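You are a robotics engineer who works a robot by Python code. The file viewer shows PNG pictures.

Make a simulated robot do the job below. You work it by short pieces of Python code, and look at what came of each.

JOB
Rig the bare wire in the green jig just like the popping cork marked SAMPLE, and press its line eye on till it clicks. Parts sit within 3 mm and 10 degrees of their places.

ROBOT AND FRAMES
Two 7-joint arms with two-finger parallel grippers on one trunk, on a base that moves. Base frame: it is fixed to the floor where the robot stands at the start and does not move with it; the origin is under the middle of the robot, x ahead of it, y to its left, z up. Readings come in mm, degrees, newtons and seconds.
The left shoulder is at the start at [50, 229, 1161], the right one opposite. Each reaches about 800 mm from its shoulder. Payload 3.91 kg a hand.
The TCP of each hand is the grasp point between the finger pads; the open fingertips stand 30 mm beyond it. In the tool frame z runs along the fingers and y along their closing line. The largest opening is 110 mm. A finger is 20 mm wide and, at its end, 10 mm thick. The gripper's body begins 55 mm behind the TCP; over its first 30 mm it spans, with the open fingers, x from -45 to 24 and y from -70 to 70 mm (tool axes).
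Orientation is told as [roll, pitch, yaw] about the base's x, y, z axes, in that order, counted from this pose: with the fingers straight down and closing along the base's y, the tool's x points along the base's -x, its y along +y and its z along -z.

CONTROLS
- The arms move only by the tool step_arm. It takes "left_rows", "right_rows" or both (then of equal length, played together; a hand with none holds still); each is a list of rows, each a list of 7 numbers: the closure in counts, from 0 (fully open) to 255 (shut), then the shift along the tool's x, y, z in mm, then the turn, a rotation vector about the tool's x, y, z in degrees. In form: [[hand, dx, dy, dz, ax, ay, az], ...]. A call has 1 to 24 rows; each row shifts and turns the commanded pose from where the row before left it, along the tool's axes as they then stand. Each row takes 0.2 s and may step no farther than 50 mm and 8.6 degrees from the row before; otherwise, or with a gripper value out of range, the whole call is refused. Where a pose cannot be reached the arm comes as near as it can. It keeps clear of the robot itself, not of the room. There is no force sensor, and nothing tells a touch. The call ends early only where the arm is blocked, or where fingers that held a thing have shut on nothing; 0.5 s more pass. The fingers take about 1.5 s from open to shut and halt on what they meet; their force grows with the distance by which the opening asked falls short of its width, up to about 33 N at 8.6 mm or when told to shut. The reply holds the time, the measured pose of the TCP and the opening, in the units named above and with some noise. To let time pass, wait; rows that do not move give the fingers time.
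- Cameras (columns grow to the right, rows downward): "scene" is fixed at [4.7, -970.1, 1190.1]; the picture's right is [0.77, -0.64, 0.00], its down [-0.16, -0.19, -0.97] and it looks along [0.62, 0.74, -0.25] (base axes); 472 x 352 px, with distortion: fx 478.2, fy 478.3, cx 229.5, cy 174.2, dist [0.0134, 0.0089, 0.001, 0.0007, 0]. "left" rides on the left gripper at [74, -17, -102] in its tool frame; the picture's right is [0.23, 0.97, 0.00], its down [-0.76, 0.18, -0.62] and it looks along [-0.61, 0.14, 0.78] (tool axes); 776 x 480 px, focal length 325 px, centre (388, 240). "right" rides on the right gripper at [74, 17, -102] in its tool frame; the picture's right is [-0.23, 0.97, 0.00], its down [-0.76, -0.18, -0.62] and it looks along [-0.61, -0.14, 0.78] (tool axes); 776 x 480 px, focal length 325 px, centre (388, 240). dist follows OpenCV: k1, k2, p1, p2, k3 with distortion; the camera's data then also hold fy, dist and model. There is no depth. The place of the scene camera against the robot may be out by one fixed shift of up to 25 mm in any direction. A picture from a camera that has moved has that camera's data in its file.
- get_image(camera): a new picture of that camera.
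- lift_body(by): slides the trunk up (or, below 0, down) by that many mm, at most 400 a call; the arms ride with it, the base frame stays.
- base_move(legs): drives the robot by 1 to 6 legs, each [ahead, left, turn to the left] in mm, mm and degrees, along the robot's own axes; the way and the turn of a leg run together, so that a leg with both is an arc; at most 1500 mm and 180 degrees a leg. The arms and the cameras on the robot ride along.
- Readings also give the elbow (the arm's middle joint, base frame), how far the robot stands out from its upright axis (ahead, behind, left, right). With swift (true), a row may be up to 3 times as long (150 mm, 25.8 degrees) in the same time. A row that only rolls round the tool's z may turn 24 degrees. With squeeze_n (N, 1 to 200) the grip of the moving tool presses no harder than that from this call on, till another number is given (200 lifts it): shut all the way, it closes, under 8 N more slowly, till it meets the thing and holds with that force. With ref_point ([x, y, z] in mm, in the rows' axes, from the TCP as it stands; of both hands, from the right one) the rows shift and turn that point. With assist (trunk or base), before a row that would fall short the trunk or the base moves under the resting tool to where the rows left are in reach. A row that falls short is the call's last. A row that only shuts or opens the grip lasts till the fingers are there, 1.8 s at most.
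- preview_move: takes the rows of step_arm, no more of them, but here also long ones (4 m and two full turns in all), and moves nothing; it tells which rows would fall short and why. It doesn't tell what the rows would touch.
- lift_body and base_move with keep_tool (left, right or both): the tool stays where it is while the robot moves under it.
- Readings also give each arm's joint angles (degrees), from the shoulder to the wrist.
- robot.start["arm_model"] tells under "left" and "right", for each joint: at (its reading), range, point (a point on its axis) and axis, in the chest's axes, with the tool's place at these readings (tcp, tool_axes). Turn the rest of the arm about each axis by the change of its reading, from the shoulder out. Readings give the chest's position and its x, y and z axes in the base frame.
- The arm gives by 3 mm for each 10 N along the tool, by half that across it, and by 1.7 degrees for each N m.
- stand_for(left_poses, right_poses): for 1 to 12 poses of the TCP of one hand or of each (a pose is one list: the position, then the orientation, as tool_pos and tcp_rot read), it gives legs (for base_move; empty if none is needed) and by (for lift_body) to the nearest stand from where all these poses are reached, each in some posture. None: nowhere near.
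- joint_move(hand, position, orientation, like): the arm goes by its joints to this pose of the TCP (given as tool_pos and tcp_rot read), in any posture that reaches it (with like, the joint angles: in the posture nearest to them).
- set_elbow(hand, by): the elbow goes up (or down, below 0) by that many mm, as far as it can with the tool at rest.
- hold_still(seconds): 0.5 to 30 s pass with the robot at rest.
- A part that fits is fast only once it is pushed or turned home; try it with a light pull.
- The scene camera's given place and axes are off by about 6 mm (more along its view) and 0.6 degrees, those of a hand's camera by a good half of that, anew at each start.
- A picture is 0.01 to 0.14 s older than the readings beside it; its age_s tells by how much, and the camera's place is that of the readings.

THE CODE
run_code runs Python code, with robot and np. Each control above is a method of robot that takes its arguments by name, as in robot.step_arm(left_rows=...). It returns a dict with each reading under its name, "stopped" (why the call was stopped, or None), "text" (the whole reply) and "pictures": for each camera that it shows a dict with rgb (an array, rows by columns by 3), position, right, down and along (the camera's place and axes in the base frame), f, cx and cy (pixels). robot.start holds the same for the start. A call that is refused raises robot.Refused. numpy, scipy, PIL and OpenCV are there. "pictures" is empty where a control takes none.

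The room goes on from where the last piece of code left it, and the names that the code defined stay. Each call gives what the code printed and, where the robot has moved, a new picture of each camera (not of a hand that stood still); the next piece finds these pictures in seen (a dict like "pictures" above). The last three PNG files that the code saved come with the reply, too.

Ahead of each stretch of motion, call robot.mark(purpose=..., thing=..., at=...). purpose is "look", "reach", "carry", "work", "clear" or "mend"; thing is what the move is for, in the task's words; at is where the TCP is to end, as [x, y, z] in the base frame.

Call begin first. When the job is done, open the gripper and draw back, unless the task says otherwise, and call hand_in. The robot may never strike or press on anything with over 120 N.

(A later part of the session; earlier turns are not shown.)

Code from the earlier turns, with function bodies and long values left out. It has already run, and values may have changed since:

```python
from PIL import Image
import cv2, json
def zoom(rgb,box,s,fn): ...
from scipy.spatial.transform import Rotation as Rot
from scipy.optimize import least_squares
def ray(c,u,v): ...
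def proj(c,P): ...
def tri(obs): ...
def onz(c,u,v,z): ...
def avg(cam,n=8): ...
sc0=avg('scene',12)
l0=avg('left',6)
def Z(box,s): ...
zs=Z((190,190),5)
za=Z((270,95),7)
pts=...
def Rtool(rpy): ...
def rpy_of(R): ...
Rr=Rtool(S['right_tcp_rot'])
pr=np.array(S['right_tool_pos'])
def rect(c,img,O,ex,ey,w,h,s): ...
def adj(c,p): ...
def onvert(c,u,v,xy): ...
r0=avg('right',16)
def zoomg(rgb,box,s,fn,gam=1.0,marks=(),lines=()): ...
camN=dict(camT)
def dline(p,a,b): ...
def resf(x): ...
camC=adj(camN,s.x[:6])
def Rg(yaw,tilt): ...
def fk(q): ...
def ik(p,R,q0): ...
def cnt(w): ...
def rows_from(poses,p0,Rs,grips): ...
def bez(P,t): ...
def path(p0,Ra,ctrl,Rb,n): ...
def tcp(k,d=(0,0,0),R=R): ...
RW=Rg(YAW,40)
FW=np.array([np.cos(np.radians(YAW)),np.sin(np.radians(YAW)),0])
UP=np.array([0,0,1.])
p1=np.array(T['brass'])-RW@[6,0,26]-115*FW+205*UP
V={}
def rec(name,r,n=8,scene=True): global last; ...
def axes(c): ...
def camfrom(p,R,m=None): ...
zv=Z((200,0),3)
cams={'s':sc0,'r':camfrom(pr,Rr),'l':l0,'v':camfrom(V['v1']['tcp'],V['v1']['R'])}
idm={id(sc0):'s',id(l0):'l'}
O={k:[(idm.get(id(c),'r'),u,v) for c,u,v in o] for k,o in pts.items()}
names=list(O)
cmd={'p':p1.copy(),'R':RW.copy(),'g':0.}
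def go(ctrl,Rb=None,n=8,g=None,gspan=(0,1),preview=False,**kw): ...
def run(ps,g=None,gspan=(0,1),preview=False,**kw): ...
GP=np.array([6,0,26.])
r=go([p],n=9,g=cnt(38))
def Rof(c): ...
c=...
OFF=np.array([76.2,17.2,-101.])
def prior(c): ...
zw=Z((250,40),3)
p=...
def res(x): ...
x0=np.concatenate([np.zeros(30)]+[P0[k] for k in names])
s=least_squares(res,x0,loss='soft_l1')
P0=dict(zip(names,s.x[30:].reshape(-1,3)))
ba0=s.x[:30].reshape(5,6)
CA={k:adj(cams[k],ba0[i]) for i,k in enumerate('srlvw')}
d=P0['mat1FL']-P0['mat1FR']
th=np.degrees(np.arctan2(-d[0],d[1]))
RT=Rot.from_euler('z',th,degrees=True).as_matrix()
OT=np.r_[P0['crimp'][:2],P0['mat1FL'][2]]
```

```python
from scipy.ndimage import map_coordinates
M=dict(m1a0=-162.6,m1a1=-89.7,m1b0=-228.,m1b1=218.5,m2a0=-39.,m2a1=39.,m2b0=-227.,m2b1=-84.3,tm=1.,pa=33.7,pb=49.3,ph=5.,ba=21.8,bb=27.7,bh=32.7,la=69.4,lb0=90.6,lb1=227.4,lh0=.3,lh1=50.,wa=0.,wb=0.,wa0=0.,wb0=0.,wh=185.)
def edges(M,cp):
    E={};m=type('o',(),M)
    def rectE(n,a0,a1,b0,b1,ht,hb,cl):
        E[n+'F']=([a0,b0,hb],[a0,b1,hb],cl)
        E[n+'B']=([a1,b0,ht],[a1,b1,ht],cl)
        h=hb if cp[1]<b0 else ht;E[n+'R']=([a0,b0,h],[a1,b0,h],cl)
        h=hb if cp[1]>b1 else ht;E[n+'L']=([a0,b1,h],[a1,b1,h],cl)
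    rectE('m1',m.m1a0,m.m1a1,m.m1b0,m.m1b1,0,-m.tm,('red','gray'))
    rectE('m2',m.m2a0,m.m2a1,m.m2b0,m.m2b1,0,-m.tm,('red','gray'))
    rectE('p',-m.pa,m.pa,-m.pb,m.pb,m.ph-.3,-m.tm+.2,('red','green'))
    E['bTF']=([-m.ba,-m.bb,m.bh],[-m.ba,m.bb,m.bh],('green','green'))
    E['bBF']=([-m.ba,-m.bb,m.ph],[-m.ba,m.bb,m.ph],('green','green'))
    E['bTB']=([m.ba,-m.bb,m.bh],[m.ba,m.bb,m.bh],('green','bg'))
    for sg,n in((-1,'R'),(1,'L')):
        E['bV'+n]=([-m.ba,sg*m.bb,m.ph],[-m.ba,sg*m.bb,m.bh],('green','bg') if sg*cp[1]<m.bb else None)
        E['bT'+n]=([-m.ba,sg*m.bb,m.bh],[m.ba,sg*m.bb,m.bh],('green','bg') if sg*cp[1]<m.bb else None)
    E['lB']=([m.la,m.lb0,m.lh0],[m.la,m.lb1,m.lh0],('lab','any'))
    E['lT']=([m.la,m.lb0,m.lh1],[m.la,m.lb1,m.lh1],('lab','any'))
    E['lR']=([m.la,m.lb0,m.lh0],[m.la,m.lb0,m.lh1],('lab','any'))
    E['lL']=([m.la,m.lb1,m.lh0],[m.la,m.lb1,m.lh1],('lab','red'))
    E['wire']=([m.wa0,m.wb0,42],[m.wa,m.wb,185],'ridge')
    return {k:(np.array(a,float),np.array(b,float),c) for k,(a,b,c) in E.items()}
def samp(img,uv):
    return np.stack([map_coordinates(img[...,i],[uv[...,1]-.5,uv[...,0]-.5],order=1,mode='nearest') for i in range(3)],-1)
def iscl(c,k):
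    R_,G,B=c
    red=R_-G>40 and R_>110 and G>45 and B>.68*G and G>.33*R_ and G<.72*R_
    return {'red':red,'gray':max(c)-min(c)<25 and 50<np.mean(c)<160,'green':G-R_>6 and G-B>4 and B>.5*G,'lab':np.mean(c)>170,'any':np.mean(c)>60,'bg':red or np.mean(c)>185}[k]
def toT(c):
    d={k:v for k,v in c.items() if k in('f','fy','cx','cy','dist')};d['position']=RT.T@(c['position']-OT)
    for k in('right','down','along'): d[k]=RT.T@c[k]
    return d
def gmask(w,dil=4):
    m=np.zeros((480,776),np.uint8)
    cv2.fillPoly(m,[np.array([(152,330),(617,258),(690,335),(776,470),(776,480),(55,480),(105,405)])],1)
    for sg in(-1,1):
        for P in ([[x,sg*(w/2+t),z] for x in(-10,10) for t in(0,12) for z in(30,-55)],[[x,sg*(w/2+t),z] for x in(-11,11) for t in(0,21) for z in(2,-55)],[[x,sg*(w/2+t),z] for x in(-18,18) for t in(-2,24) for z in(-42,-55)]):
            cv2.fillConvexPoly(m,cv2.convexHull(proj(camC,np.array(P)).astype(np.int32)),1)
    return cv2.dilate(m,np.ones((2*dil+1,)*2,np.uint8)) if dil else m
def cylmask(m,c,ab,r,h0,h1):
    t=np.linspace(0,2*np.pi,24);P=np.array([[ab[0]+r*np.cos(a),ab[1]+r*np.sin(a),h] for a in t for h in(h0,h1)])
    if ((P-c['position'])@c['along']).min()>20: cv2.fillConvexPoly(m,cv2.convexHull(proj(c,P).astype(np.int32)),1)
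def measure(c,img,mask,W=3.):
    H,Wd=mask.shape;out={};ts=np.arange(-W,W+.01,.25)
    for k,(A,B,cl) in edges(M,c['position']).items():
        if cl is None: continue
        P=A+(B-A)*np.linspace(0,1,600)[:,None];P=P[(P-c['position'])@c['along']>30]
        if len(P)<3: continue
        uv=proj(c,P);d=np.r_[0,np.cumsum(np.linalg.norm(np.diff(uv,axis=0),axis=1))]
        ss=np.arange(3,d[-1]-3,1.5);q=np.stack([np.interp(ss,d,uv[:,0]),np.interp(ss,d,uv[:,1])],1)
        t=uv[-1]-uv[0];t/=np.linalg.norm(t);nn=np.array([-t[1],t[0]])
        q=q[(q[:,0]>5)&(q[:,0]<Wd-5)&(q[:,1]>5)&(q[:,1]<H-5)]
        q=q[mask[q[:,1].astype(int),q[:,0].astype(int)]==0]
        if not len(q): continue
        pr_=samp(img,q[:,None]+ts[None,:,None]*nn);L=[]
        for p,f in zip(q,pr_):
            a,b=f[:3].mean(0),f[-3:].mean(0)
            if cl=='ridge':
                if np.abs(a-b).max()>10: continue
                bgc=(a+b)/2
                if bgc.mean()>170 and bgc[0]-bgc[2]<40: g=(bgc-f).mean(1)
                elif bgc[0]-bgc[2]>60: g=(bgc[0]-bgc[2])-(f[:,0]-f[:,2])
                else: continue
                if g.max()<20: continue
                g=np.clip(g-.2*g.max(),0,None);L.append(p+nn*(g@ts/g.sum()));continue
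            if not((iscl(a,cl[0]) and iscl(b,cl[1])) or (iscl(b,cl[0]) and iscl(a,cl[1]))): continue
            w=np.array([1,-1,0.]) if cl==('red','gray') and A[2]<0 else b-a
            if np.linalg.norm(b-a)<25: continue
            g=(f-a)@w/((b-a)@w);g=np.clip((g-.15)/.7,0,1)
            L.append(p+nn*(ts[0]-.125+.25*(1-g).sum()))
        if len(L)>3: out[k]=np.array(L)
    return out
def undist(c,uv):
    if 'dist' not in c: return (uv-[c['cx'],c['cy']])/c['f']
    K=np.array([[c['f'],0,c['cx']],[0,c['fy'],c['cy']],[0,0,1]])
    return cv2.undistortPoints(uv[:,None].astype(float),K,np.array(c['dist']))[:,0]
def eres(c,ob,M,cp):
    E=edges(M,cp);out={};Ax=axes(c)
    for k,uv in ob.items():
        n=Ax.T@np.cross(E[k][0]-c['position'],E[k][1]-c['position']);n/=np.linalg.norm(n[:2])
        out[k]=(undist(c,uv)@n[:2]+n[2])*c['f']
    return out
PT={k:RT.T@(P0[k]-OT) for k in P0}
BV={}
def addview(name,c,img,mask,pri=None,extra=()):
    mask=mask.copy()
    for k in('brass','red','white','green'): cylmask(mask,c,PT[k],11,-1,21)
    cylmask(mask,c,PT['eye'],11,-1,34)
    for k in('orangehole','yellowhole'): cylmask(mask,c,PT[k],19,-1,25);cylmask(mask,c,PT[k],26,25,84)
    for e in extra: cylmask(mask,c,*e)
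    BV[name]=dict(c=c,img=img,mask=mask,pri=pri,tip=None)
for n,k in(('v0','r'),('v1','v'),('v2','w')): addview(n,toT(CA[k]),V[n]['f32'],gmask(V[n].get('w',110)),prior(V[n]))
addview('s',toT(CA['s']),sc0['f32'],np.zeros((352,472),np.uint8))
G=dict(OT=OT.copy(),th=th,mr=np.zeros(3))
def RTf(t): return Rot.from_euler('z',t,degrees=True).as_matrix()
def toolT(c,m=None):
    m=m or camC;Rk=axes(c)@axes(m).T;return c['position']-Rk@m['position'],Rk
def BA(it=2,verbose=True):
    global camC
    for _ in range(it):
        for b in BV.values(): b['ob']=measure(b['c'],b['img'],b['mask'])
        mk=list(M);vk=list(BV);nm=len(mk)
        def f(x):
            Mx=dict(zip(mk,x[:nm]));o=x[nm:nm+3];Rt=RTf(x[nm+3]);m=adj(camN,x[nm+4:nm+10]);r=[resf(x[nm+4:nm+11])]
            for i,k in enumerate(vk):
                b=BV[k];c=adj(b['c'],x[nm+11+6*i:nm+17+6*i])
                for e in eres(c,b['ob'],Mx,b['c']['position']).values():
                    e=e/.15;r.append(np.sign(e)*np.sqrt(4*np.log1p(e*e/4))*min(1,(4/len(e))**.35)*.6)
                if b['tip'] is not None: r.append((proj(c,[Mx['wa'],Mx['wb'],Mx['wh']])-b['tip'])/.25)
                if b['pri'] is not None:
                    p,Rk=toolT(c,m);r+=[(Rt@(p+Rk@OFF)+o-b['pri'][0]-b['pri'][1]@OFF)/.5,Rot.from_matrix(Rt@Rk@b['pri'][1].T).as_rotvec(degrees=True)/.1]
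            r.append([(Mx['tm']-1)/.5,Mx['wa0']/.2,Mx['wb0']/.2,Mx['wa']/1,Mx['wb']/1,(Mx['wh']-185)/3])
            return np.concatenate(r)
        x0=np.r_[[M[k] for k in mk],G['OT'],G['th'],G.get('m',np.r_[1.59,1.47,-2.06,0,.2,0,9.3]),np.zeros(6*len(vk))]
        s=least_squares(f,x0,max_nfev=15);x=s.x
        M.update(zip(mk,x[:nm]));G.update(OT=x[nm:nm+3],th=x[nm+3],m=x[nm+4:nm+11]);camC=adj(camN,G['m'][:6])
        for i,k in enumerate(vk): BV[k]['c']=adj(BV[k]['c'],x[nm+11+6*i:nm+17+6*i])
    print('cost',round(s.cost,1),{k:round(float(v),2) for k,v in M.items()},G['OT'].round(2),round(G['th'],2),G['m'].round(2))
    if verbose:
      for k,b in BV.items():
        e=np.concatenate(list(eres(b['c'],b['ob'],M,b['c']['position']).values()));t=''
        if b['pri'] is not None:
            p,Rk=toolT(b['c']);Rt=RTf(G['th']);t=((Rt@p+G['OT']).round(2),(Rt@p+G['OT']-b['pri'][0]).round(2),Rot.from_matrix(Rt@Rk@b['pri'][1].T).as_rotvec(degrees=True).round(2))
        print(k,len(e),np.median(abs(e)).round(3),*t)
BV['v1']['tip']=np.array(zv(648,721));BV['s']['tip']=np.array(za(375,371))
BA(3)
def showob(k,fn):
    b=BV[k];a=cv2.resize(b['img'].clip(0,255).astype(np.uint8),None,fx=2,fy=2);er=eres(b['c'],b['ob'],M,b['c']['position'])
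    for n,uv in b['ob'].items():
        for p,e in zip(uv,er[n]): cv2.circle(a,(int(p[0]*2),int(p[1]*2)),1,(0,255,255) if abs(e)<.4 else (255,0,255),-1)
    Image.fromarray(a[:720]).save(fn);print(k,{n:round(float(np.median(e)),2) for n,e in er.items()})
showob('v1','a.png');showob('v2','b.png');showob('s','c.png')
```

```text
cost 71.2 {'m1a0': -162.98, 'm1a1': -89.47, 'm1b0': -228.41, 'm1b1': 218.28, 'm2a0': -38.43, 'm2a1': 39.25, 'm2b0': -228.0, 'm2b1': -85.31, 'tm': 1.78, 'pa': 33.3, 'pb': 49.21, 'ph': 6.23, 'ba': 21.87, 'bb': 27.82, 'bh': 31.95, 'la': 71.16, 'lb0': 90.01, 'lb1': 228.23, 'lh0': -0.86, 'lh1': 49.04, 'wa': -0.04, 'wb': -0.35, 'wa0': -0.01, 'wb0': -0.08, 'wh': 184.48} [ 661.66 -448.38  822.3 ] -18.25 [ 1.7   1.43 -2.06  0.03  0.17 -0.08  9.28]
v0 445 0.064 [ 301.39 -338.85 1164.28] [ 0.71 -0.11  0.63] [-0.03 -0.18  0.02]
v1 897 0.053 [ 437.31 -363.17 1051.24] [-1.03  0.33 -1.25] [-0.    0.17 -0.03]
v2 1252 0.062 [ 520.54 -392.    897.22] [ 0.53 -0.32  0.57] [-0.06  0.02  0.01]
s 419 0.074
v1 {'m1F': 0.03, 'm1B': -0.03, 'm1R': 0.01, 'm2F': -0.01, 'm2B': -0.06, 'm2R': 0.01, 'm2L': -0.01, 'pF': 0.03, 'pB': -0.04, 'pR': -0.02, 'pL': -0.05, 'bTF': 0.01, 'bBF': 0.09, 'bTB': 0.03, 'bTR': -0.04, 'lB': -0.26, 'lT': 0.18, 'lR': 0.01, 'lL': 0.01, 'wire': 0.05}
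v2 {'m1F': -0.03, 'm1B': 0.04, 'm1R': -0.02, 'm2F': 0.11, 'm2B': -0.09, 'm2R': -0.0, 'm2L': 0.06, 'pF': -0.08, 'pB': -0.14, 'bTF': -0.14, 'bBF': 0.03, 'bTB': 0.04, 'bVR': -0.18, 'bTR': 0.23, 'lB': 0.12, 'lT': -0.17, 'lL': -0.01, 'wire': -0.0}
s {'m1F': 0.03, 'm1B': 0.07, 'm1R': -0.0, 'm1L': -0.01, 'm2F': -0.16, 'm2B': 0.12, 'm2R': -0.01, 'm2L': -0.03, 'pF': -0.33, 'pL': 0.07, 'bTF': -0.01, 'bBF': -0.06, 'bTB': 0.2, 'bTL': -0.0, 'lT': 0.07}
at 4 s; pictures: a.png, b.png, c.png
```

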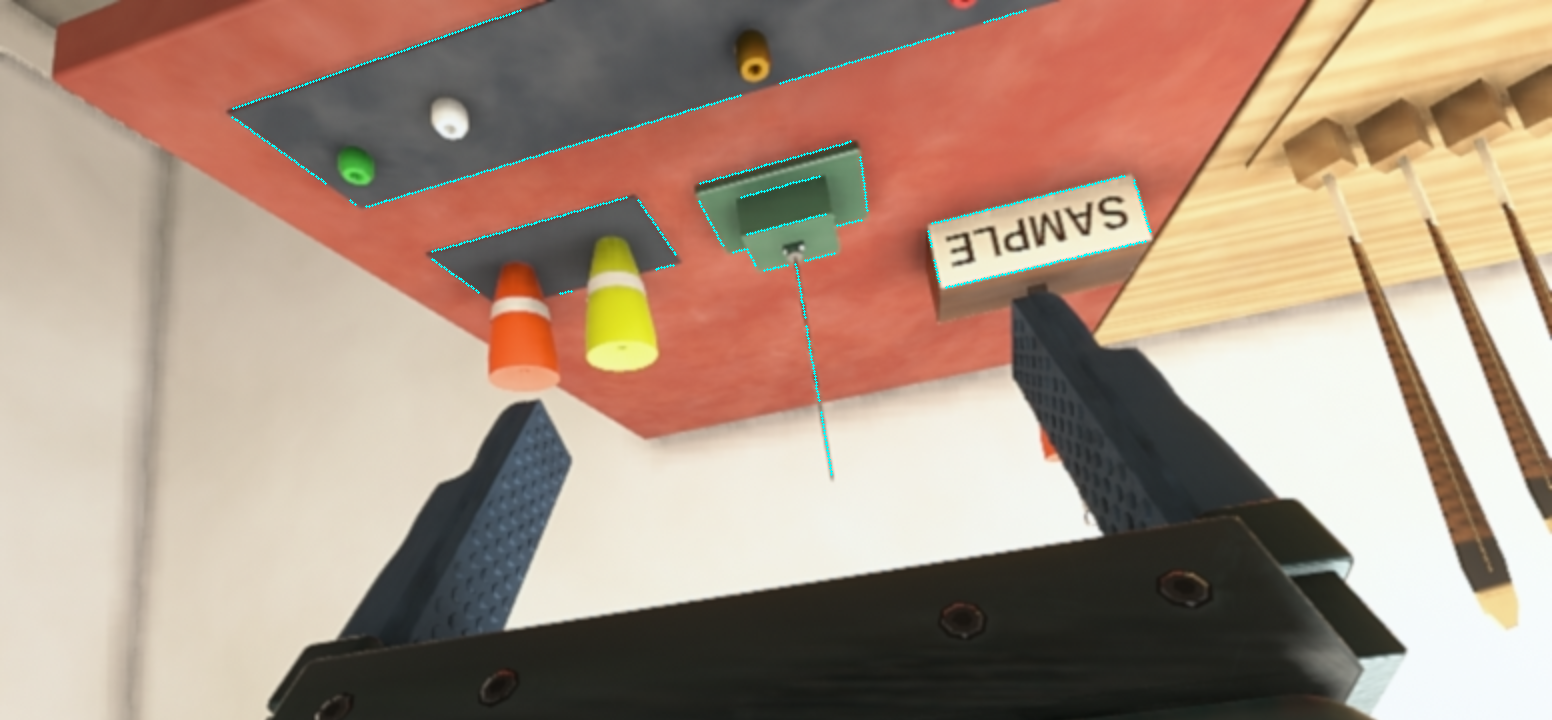

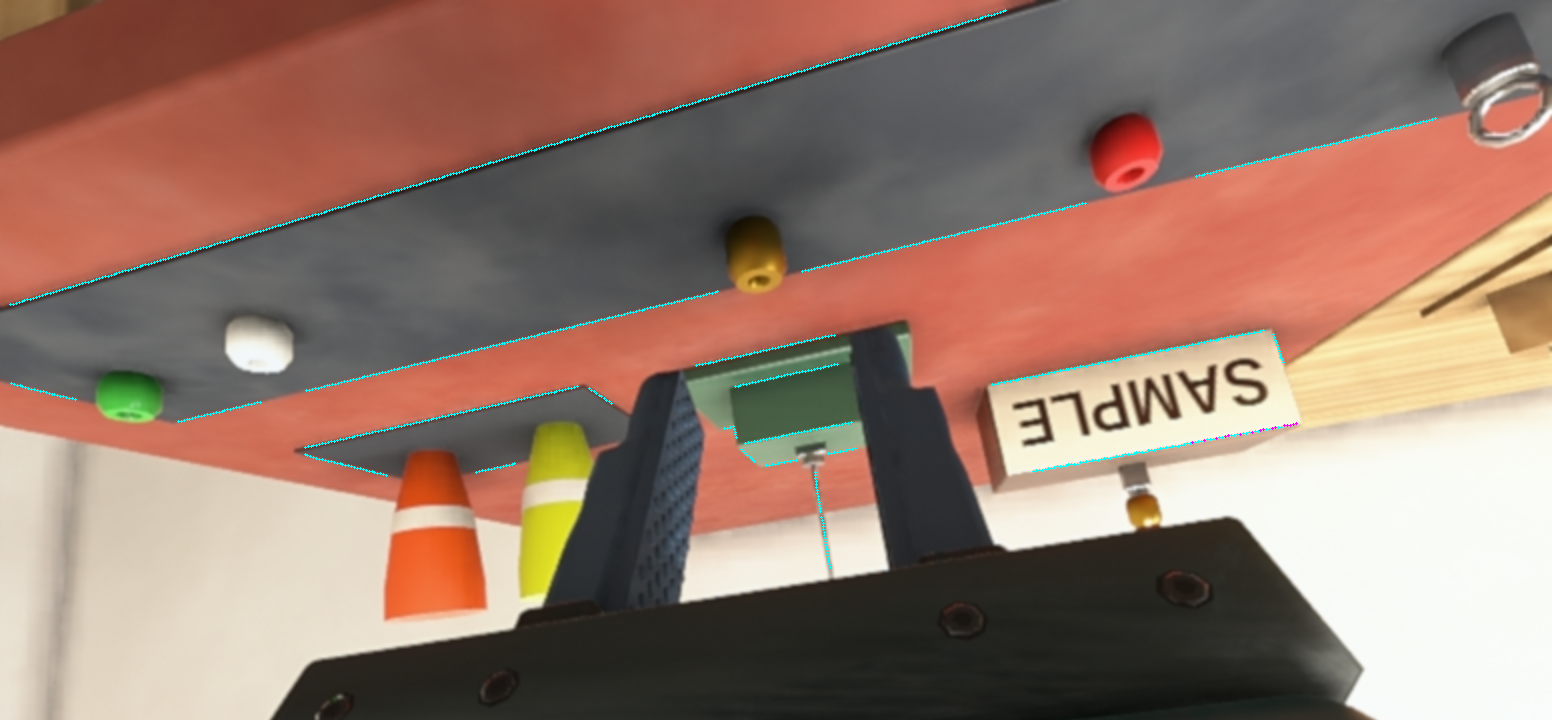

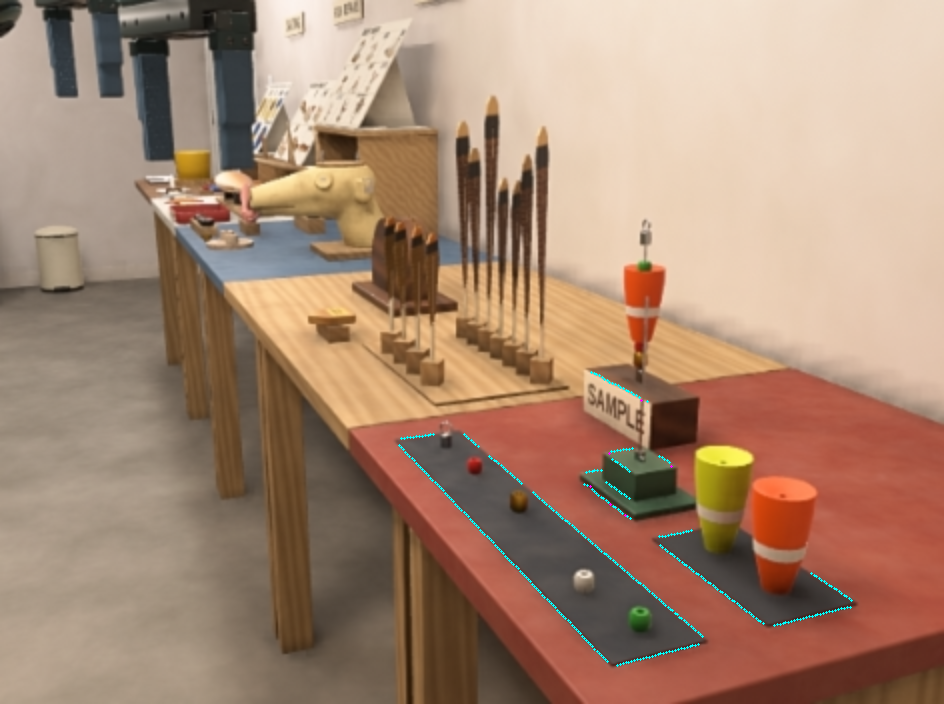

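```python
from scipy.spatial import ConvexHull
TT=np.linspace(0,2*np.pi,48,endpoint=False)
def rings(base,prof,ax=(0,0,1)):
    ax=np.array(ax,float);ax/=np.linalg.norm(ax);e1=np.cross([0,1,0],ax);e1/=np.linalg.norm(e1);e2=np.cross(ax,e1)
    return np.array([np.array(base)+h*ax+r*(np.outer(np.cos(TT),e1)+np.outer(np.sin(TT),e2)) for h,r in prof])
def sil(c,base,prof,ax=(0,0,1)):
    uv=proj(c,rings(base,prof,ax).reshape(-1,3));h=ConvexHull(uv);return uv[h.vertices],h.equations
def sdist(eq,p): return (p@eq[:,:2].T+eq[:,2]).max(1)
def contour(c,img,base,prof,ax=(0,0,1),mask=None,W=2.5,minc=25,step=1.):
    v,eq=sil(c,base,prof,ax);v=np.r_[v,v[:1]];d=np.r_[0,np.cumsum(np.linalg.norm(np.diff(v,axis=0),axis=1))]
    ss=np.arange(0,d[-1],step);q=np.stack([np.interp(ss,d,v[:,0]),np.interp(ss,d,v[:,1])],1);ts=np.arange(-W,W+.01,.25);L=[]
    for p in q:
        if not(3<p[0]<img.shape[1]-3 and 3<p[1]<img.shape[0]-3): continue
        if mask is not None and mask[int(p[1]),int(p[0])]: continue
        nn=eq[np.argmax(eq[:,:2]@p+eq[:,2]),:2];f=samp(img,p+ts[:,None]*nn);a,b=f[:3].mean(0),f[-3:].mean(0)
        if np.linalg.norm(b-a)<minc: continue
        g=(f-a)@(b-a)/((b-a)@(b-a));g=np.clip((g-.2)/.6,0,1);L.append(p+nn*(ts[0]-.125+.25*(1-g).sum()))
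    return np.array(L).reshape(-1,2)
beadprof=lambda s:[(0,s[2]),(s[3],s[1]),(s[0]-s[3],s[1]),(s[0],s[2])]
OBJ={}
def fitobj(name,x0,pf,views,sig,it=3):
    x=np.array(x0,float)
    for _ in range(it):
        ob={k:contour(BV[k]['c'],BV[k]['img'],x[:3],pf(x[3:]),mask=None if k=='s' else gmask(V[k].get('w',110),3)) for k in views}
        ob={k:o for k,o in ob.items() if len(o)>8}
        f=lambda y:np.concatenate([sdist(sil(BV[k]['c'],y[:3],pf(y[3:]))[1],o)/.2 for k,o in ob.items()]+[(y-x0)/sig])
        s=least_squares(f,x,loss='soft_l1',diff_step=None);x=s.x
    print(name,x.round(2),{k:(len(o),round(float(np.median(sdist(sil(BV[k]['c'],x[:3],pf(x[3:]))[1],o))),2),round(float(np.median(abs(sdist(sil(BV[k]['c'],x[:3],pf(x[3:]))[1],o)))),2)) for k,o in ob.items()})
    OBJ[name]=dict(base=x[:3],prof=pf(x[3:]),x=x);return ob
for k in('brass','red','white','green'):
    fitobj(k,[*PT[k][:2],0,18 if k=='brass' else 15,8,6,4],beadprof,['v0','v1','v2','s'],np.array([5,5,5,3,2,2,2.]))
corkprof=lambda s:[(0,s[1]),(s[0]*.15,s[2]),(s[0]*.3,s[3]),(s[0]*.45,s[4]),(s[0]*.6,s[5]),(s[0]*.8,s[6]),(s[0],s[7])]
for k in('orange','yellow'):
    fitobj(k,[*PT[k+'hole'][:2],0,80,11,14,16.5,18.5,20,21.5,22.5],corkprof,['v1','v2','s'],np.array([5,5,5,5]+[2.]*7),5)
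def ov(c,img,items,box,s,fn=None,gam=.8,marks=()):
    L=[]
    for it in items:
        v=sil(c,*it)[0];L.append(np.r_[v,v[:1]])
    return zoomg(img,box,s,fn,gam,lines=L,marks=marks)
its=[(o['base'],o['prof']) for o in OBJ.values()]
ov(BV['v2']['c'],BV['v2']['img'],its,(345,40,595,160),6,'a.png');ov(BV['v2']['c'],BV['v2']['img'],its,(40,150,310,320),5,'b.png')
```

```text
brass [-1.1759e+02  6.8400e+00  6.0000e-02  1.5740e+01  7.6300e+00  6.2600e+00
  2.7400e+00] {'v0': (34, -0.02, 0.22), 'v1': (71, -0.06, 0.15), 'v2': (113, 0.01, 0.08), 's': (34, -0.03, 0.17)}
red [-1.1997e+02  1.0150e+02 -9.0000e-02  1.4340e+01  7.3100e+00  5.1900e+00
  3.7300e+00] {'v0': (31, -0.23, 0.25), 'v1': (9, -0.02, 0.03), 'v2': (115, 0.01, 0.14), 's': (28, -0.18, 0.18)}
white [-133.01 -137.69    2.03   10.86    7.51    6.45    2.54] {'v0': (32, 0.05, 0.18), 'v1': (62, -0.0, 0.1), 'v2': (102, 0.02, 0.2), 's': (36, -0.18, 0.21)}
green [-1.2326e+02 -1.9872e+02  1.7000e-01  1.2950e+01  7.3200e+00  5.8100e+00
  3.5100e+00] {'v1': (60, 0.02, 0.11), 'v2': (99, -0.02, 0.1), 's': (40, -0.08, 0.14)}
orange [-4.0000e-02 -1.8871e+02  3.9000e-01  7.8800e+01  1.0120e+01  1.3150e+01
  1.5860e+01  1.7910e+01  1.9250e+01  2.1040e+01  2.2020e+01] {'v1': (161, 0.02, 0.17), 'v2': (187, -0.04, 0.12), 's': (153, 0.06, 0.12)}
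yellow [-5.0000e-02 -1.1914e+02  4.1000e-01  7.9440e+01  1.0220e+01  1.3340e+01
  1.5960e+01  1.8410e+01  1.9670e+01  2.1340e+01  2.2060e+01] {'v1': (174, 0.02, 0.1), 'v2': (83, -0.04, 0.13), 's': (143, -0.07, 0.19)}
at 4 s; pictures: a.png, b.png
```

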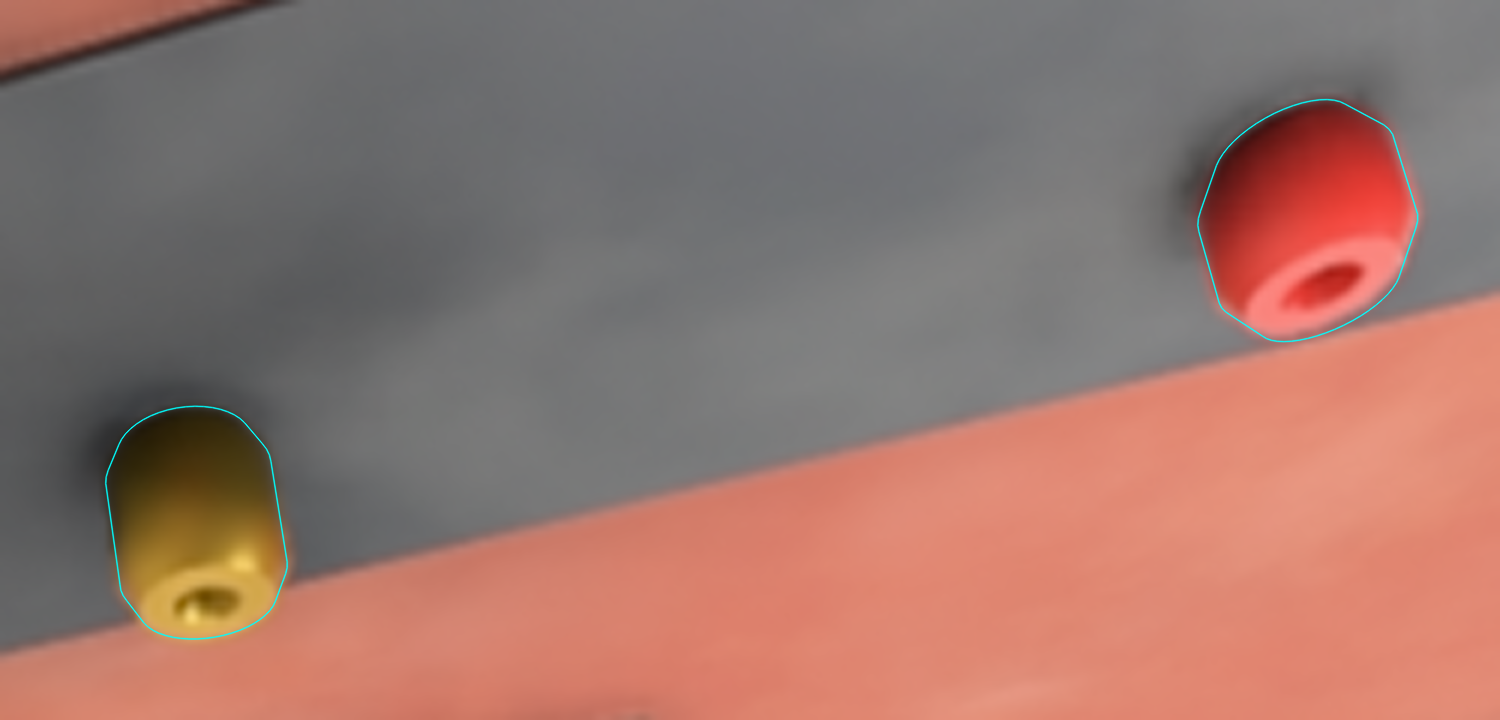

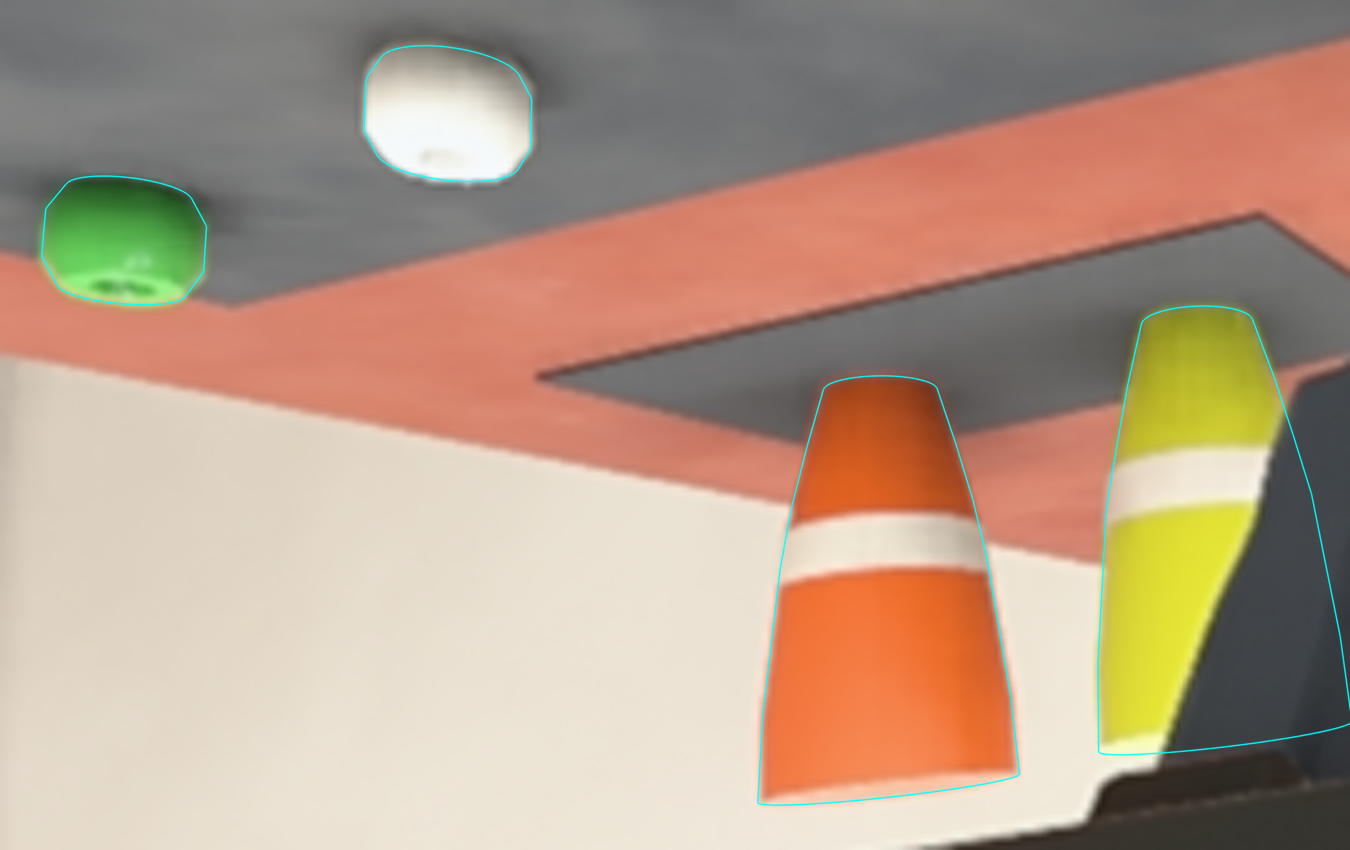

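```python
np.set_printoptions(suppress=True,linewidth=160)
def W_(p): return RTf(G['th'])@np.array(p,float)+G['OT']
def toolW(k):
    p,Rk=toolT(BV[k]['c']);return W_(p),RTf(G['th'])@Rk
def locate(name,extra=(),tip=None):
    global RT,OT
    RT=RTf(G['th']);OT=G['OT'];c=V[name];pri=prior(c)
    addview(name,toT(camfrom(*pri)),c['f32'],gmask(c['w']),pri,extra);b=BV[name];b['tip']=tip
    for _ in range(3):
        b['ob']=measure(b['c'],b['img'],b['mask'])
        def f(x):
            cc=adj(b['c'],x);r=[]
            for e in eres(cc,b['ob'],M,b['c']['position']).values():
                e=e/(.15 if _ else .6);r.append(np.sign(e)*np.sqrt(4*np.log1p(e*e/4))*min(1,(4/len(e))**.35)*(.6 if _ else 2))
            if tip is not None: r.append((proj(cc,[M['wa'],M['wb'],M['wh']])-tip)/.25)
            p,Rk=toolT(cc);r+=[(RT@(p+Rk@OFF)+OT-pri[0]-pri[1]@OFF)/.8,Rot.from_matrix(RT@Rk@pri[1].T).as_rotvec(degrees=True)/.15]
            return np.concatenate(r)
        s=least_squares(f,np.zeros(6));b['c']=adj(b['c'],s.x)
    p,Rk=toolW(name);er=eres(b['c'],b['ob'],M,b['c']['position'])
    print(name,'vis tcp',p.round(2),rpy_of(Rk).round(2),'-prior',(p-pri[0]).round(2),'-cmd',(p-cmd['p']).round(2),'sd',np.sqrt(np.diag(np.linalg.inv(s.jac.T@s.jac))).round(2),{n:(len(e),round(float(np.median(e)),2)) for n,e in er.items()})
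    c['cmd']=(cmd['p'].copy(),cmd['R'].copy())
GP=np.array([5.5,0,25.5])
pv,Rv=toolW('v2');print(pv-cmd['p'])
tg=W_(OBJ['brass']['base']+[0,0,8])-RW@GP-.7*(pv-cmd['p'])
robot.mark(purpose='reach',thing='brass weight',at=list(map(float,tg)))
r=go([tg+15*UP,tg],n=6,g=cnt(27))
c=rec('v3',r);locate('v3')
p,Rk=toolT(BV['v3']['c']);print('bead in tool',Rk.T@(OBJ['brass']['base']+[0,0,8]-p),'corner h',(p+Rk@[10,0,30])[2])
ov(BV['v3']['c'],BV['v3']['img'],its,(310,140,450,250),8,'a.png');
```

```text
[ 1.17634885 -0.20679129 -0.24607925]
cmd [ 539.86 -400.75  853.6 ] [  0. -40. -20.]
v3 stopped None t 5.9 [540.1, -400.5, 853.5] [-0.3, -39.8, -19.9] 27.1 [27.4, 55.5, -35.7, 98.4, 28.6, -65.2, 53.3] [-0.8, 1.5, 1159.7] cam [  75.32   16.61 -102.8 ]
v3 vis tcp [ 539.35 -400.04  855.34] [ -0.33 -39.78 -19.79] -prior [-0.28  0.6  -0.29] -cmd [-0.51  0.71  1.74] sd [0.1  0.17 0.14 0.01 0.03 0.03] {'m1F': (110, 0.01), 'm1B': (308, 0.04), 'm2F': (102, 0.1), 'm2B': (14, -0.27), 'm2R': (31, 0.04), 'pF': (12, -0.2), 'bTF': (20, -0.25), 'bBF': (30, -0.07), 'bTB': (13, 0.08), 'bVR': (11, 0.02), 'bTR': (6, 0.27), 'lB': (103, 0.09), 'lT': (4, -0.83), 'lR': (11, -0.32), 'lL': (6, 0.07)}
bead in tool [ 5.44021823 -0.23494435 27.97754041] corner h 3.585681373520565
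at 6 s; pictures: scene, right, a.png
```

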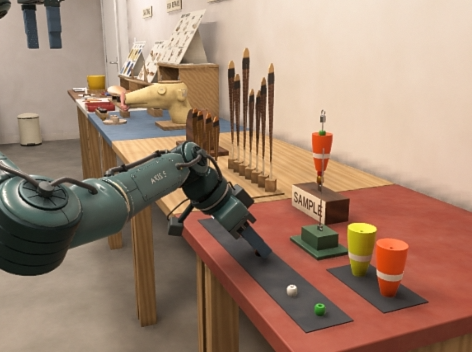

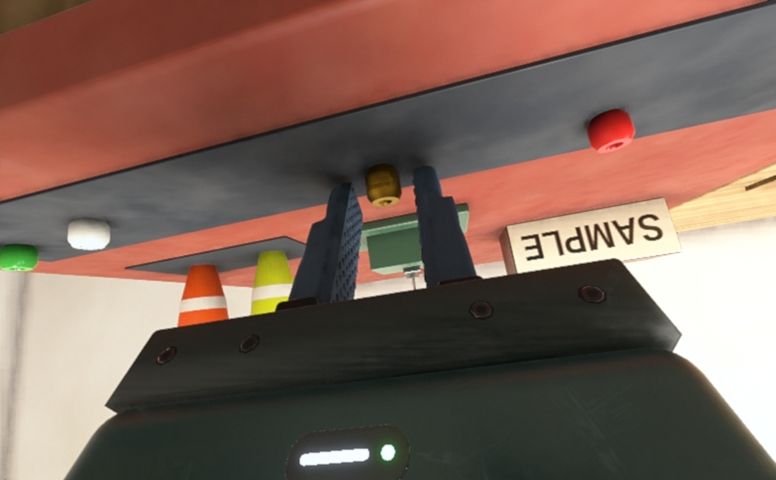

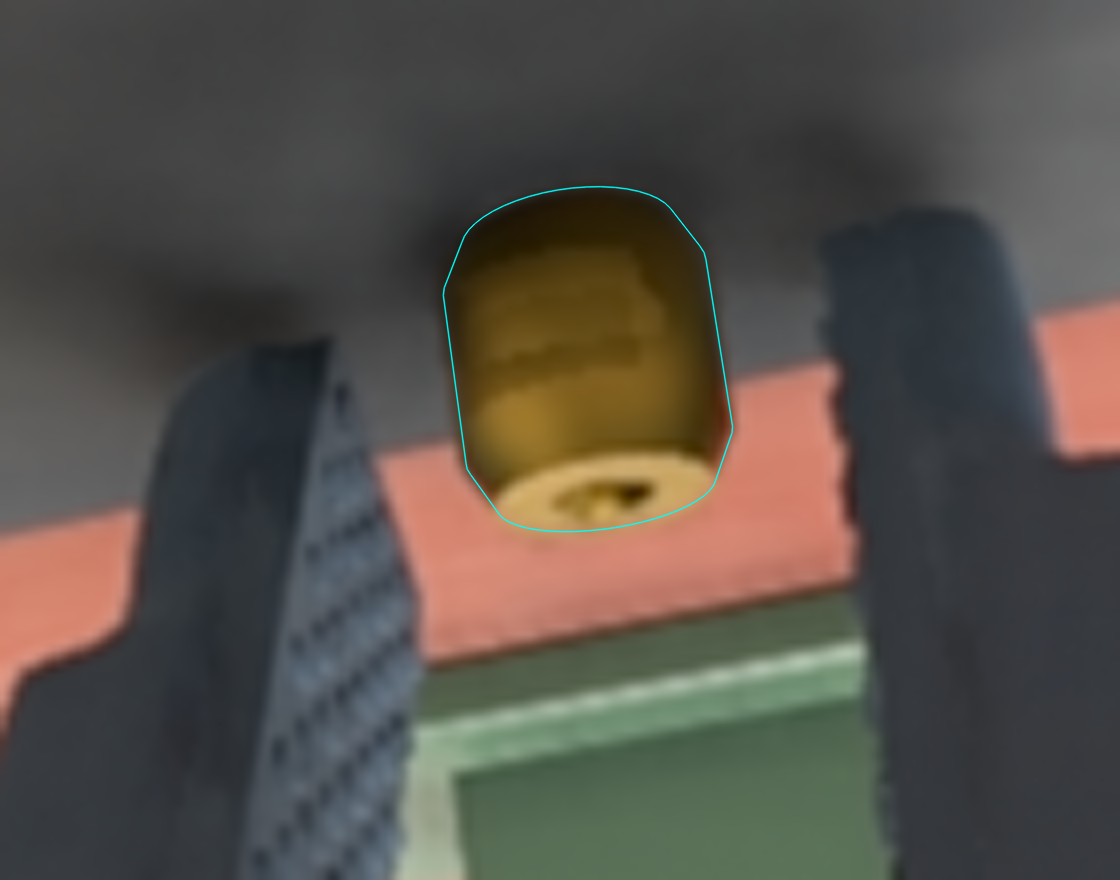

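```python
tg=cmd['p']+RW@[0,-.2,2.2]
def rowsg(ps,gs,**kw):
    rows=rows_from(ps,cmd['p'],cmd['R'],gs)
    pv=robot.preview_move(right_rows=rows)['text'];assert pv.startswith('every'),pv
    r=robot.step_arm(right_rows=rows,**kw);cmd.update(p=ps[-1][0],R=ps[-1][1],g=gs[-1]);print('cmd',cmd['p'].round(2),rpy_of(cmd['R']).round(2));return r
r=rowsg([(tg,RW),(tg,RW)],[cmd['g'],255],squeeze_n=20)
c=rec('v4',r);locate('v4')
BA(2)
for k in('brass','red','green'):
    fitobj(k,OBJ[k]['x'],beadprof,['v0','v1','v2','v3','s'],np.array([5,5,5,3,2,2,2.]))
its=[(o['base'],o['prof']) for o in OBJ.values()]
p,Rk=toolT(BV['v4']['c']);print('bead in tool',Rk.T@(OBJ['brass']['base']+[0,0,8]-p),'corner h',(p+Rk@[10,0,30])[2])
ov(BV['v4']['c'],BV['v4']['img'],its,(310,140,450,250),8,'a.png');
```

```text
cmd [ 541.12 -401.42  851.92] [ -0. -40. -20.]
v4 stopped None t 7.0 [541.4, -401.9, 850.6] [-0.2, -39.8, -19.9] 14.1 [27.4, 55.3, -35.7, 98.0, 28.5, -64.9, 53.1] [-0.8, 1.5, 1159.7] cam [  75.57   16.2  -103.63]
v4 vis tcp [ 540.27 -400.95  853.15] [ -0.32 -39.77 -19.85] -prior [0.39 1.58 0.09] -cmd [-0.85  0.46  1.23] sd [0.12 0.19 0.15 0.01 0.03 0.03] {'m1F': (93, 0.0), 'm1B': (330, -0.02), 'm2F': (103, 0.1), 'm2B': (14, -0.27), 'm2R': (32, -0.0), 'm2L': (7, 0.14), 'pL': (7, 0.13), 'bBF': (9, -0.18), 'lB': (104, 0.05), 'lR': (26, -0.45), 'lL': (6, 0.08)}
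cost 104.8 {'m1a0': -163.05, 'm1a1': -89.41, 'm1b0': -228.43, 'm1b1': 218.19, 'm2a0': -38.41, 'm2a1': 39.29, 'm2b0': -228.16, 'm2b1': -85.28, 'tm': 1.68, 'pa': 33.44, 'pb': 49.17, 'ph': 6.24, 'ba': 21.88, 'bb': 27.77, 'bh': 31.97, 'la': 71.45, 'lb0': 90.34, 'lb1': 228.19, 'lh0': -0.75, 'lh1': 48.83, 'wa': 0.13, 'wb': -0.16, 'wa0': -0.0, 'wb0': -0.05, 'wh': 184.46} [ 661.46 -449.13  822.44] -18.28 [ 1.67  1.58 -2.    0.08  0.17 -0.05  9.28]
v0 446 0.073 [ 301.36 -338.91 1164.26] [ 0.67 -0.18  0.61] [-0.03 -0.18 -0.  ]
v1 898 0.063 [ 437.27 -363.39 1051.31] [-1.07  0.11 -1.17] [-0.03  0.17 -0.05]
v2 1253 0.046 [ 520.47 -392.53  897.29] [ 0.45 -0.85  0.64] [-0.07 -0.   -0.  ]
s 419 0.072
v3 793 0.062 [ 539.37 -400.71  855.38] [-0.25 -0.08 -0.25] [ 0.06  0.02 -0.04]
v4 729 0.046 [ 540.26 -401.7   853.2 ] [0.38 0.83 0.14] [-0.06  0.01  0.06]
brass [-117.68    6.89    0.21   15.58    7.78    6.3     2.97] {'v0': (34, -0.06, 0.21), 'v1': (71, -0.06, 0.2), 'v2': (113, 0.01, 0.1), 'v3': (125, 0.04, 0.14), 's': (34, -0.01, 0.12)}
red [-119.86  101.58    0.28   12.82    7.31    5.65    3.02] {'v0': (30, -0.26, 0.28), 'v2': (118, 0.03, 0.12), 'v3': (139, 0.01, 0.1), 's': (27, -0.08, 0.16)}
green [-123.41 -198.68    0.34   12.52    7.18    5.9     3.42] {'v1': (59, 0.14, 0.18), 'v2': (96, 0.1, 0.17), 'v3': (90, -0.11, 0.14), 's': (39, 0.02, 0.17)}
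bead in tool [ 5.01613861  0.34119384 25.18678626] corner h 1.3216180553099441
at 7 s; pictures: scene, right, a.png
```

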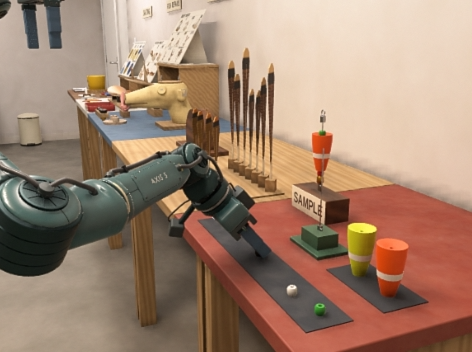

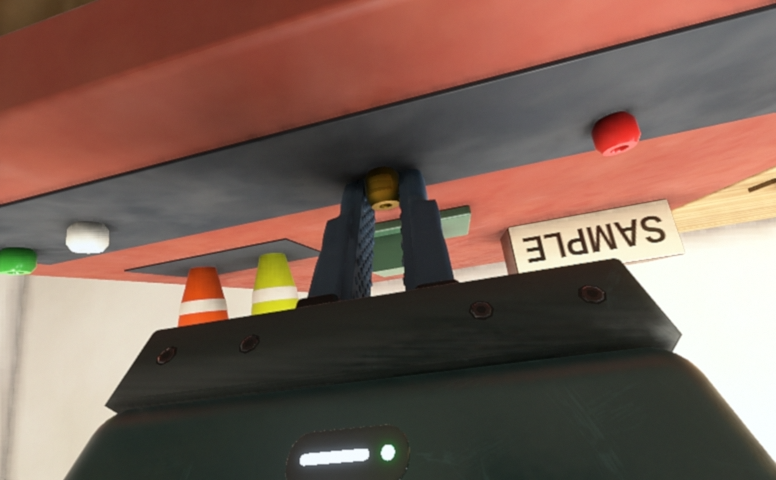

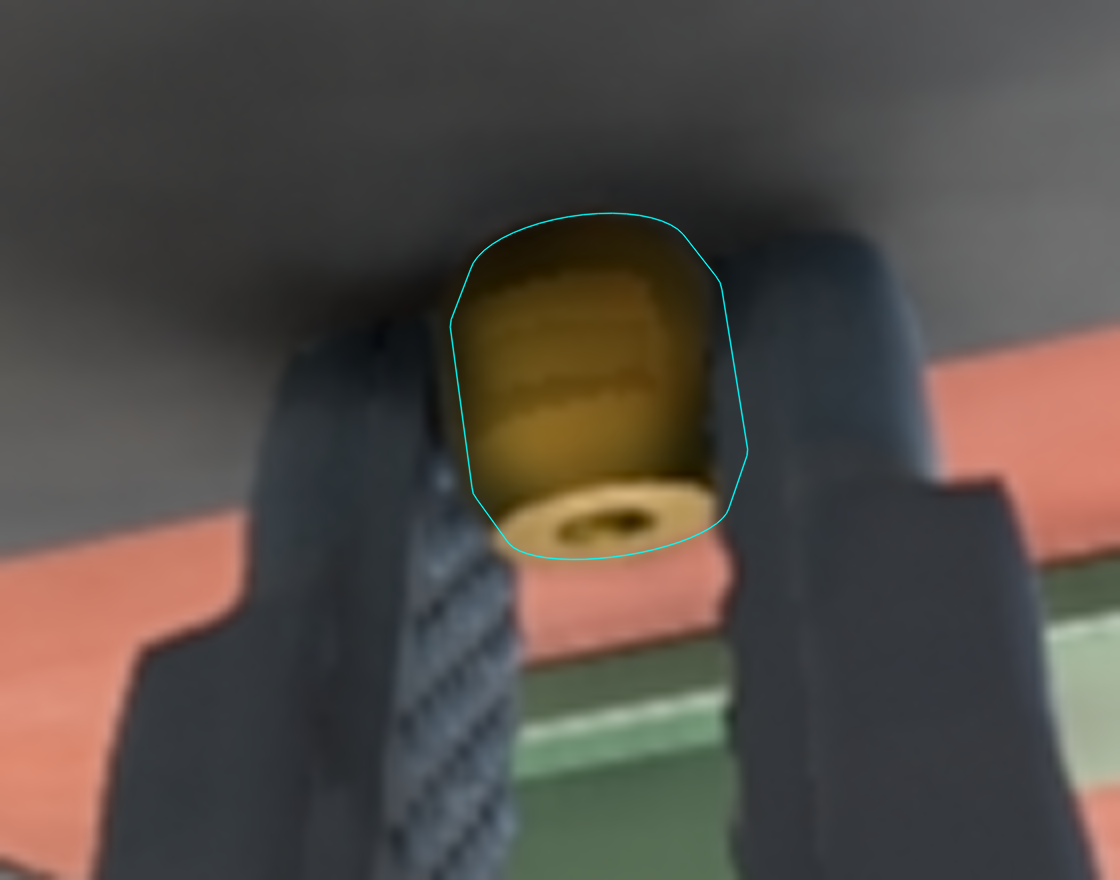

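```python
def hold(name,view,y=-.25):
    p,Rk=toolT(BV[view]['c']);b=Rk.T@(OBJ[name]['base']-p);print('raw',b.round(2));b[1]=y
    return dict(name=name,b=b,ax=Rk.T@UP,prof=OBJ[name]['prof'])
H=hold('brass','v4')
tipT=lambda:np.array([M['wa'],M['wb'],M['wh']])
tg=W_(tipT())+7*UP-RW@H['b']
ctrl=[cmd['p']+190*UP,tg-45*FW+32*UP,tg+14*UP,tg]
for p,_ in path(cmd['p'],RW,ctrl,RW,12): print((RT.T@(p+RW@H['b']-OT)-tipT()).round(0),end=' ')
robot.mark(purpose='carry',thing='brass weight onto the wire',at=list(map(float,tg-150*UP)))
r=go(ctrl,n=12)
c=rec('v5',r);locate('v5')
def held(view):
    p,Rk=toolT(BV[view]['c']);return p+Rk@H['b'],H['prof'],Rk@H['ax']
print(held('v5')[0]-tipT(),held('v5')[2],proj(BV['v5']['c'],tipT()))
ov(BV['v5']['c'],BV['v5']['img'],[held('v5')],(330,125,440,225),10,'a.png',marks=[proj(BV['v5']['c'],tipT())]);
ov(BV['s']['c'],c['scene']['f32'],[held('v5')],(290,110,350,180),12,'b.png',marks=[proj(BV['s']['c'],tipT())]);
zoomg(c['f32'],(520,0,776,330),3,'c.png');
```

```text
raw [10.14  0.37 31.33]
[-117.    6. -173.] [-115.    6. -139.] [-109.    6.  -93.] [-96.   5. -47.] [-76.   3. -12.] [-53.   2.  10.] [-32.   1.  19.] [-15.  -0.  19.] [-5. -1. 15.] [-1. -1. 11.] [-0. -1.  8.] [ 0. -1.  7.] cmd [ 649.98 -444.85 1044.41] [  0. -40. -20.]
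v5 stopped stopped in row 5 (right hand): the held thing left the tool; the commanded pose is now the measured one t 8.4 [577.2, -415.9, 1019.8] [-0.3, -39.7, -19.9] 0.2 [49.2, 54.2, -30.9, 96.1, 41.0, -85.0, 40.1] [-0.7, 1.6, 1159.6] cam [  74.16   16.3  -101.95]
v5 vis tcp [ 576.   -415.49 1021.42] [ -0.22 -39.83 -19.78] -prior [-2.    1.24 -0.49] -cmd [-73.99  29.36 -22.99] sd [0.21 0.13 0.26 0.02 0.06 0.02] {'m1B': (4, -0.03), 'm2F': (107, -0.7), 'm2B': (15, 0.14), 'm2R': (34, 0.03), 'm2L': (54, -0.23), 'pB': (23, 0.1), 'pR': (44, -0.04), 'pL': (22, -0.15), 'bTF': (48, 0.17), 'bBF': (15, 0.27), 'bTB': (40, -0.0), 'bTR': (8, 0.08), 'bTL': (8, 0.18), 'lB': (95, -0.97), 'lT': (108, -0.17), 'lR': (11, 0.18), 'lL': (26, -0.06), 'wire': (61, 0.15)}
[-79.55835409   4.59736717 -16.03024359] [-0.00013116 -0.00099224  0.9999995 ] [403.90411414 240.801685  ]
at 8 s; pictures: scene, right, a.png, b.png, c.png
```

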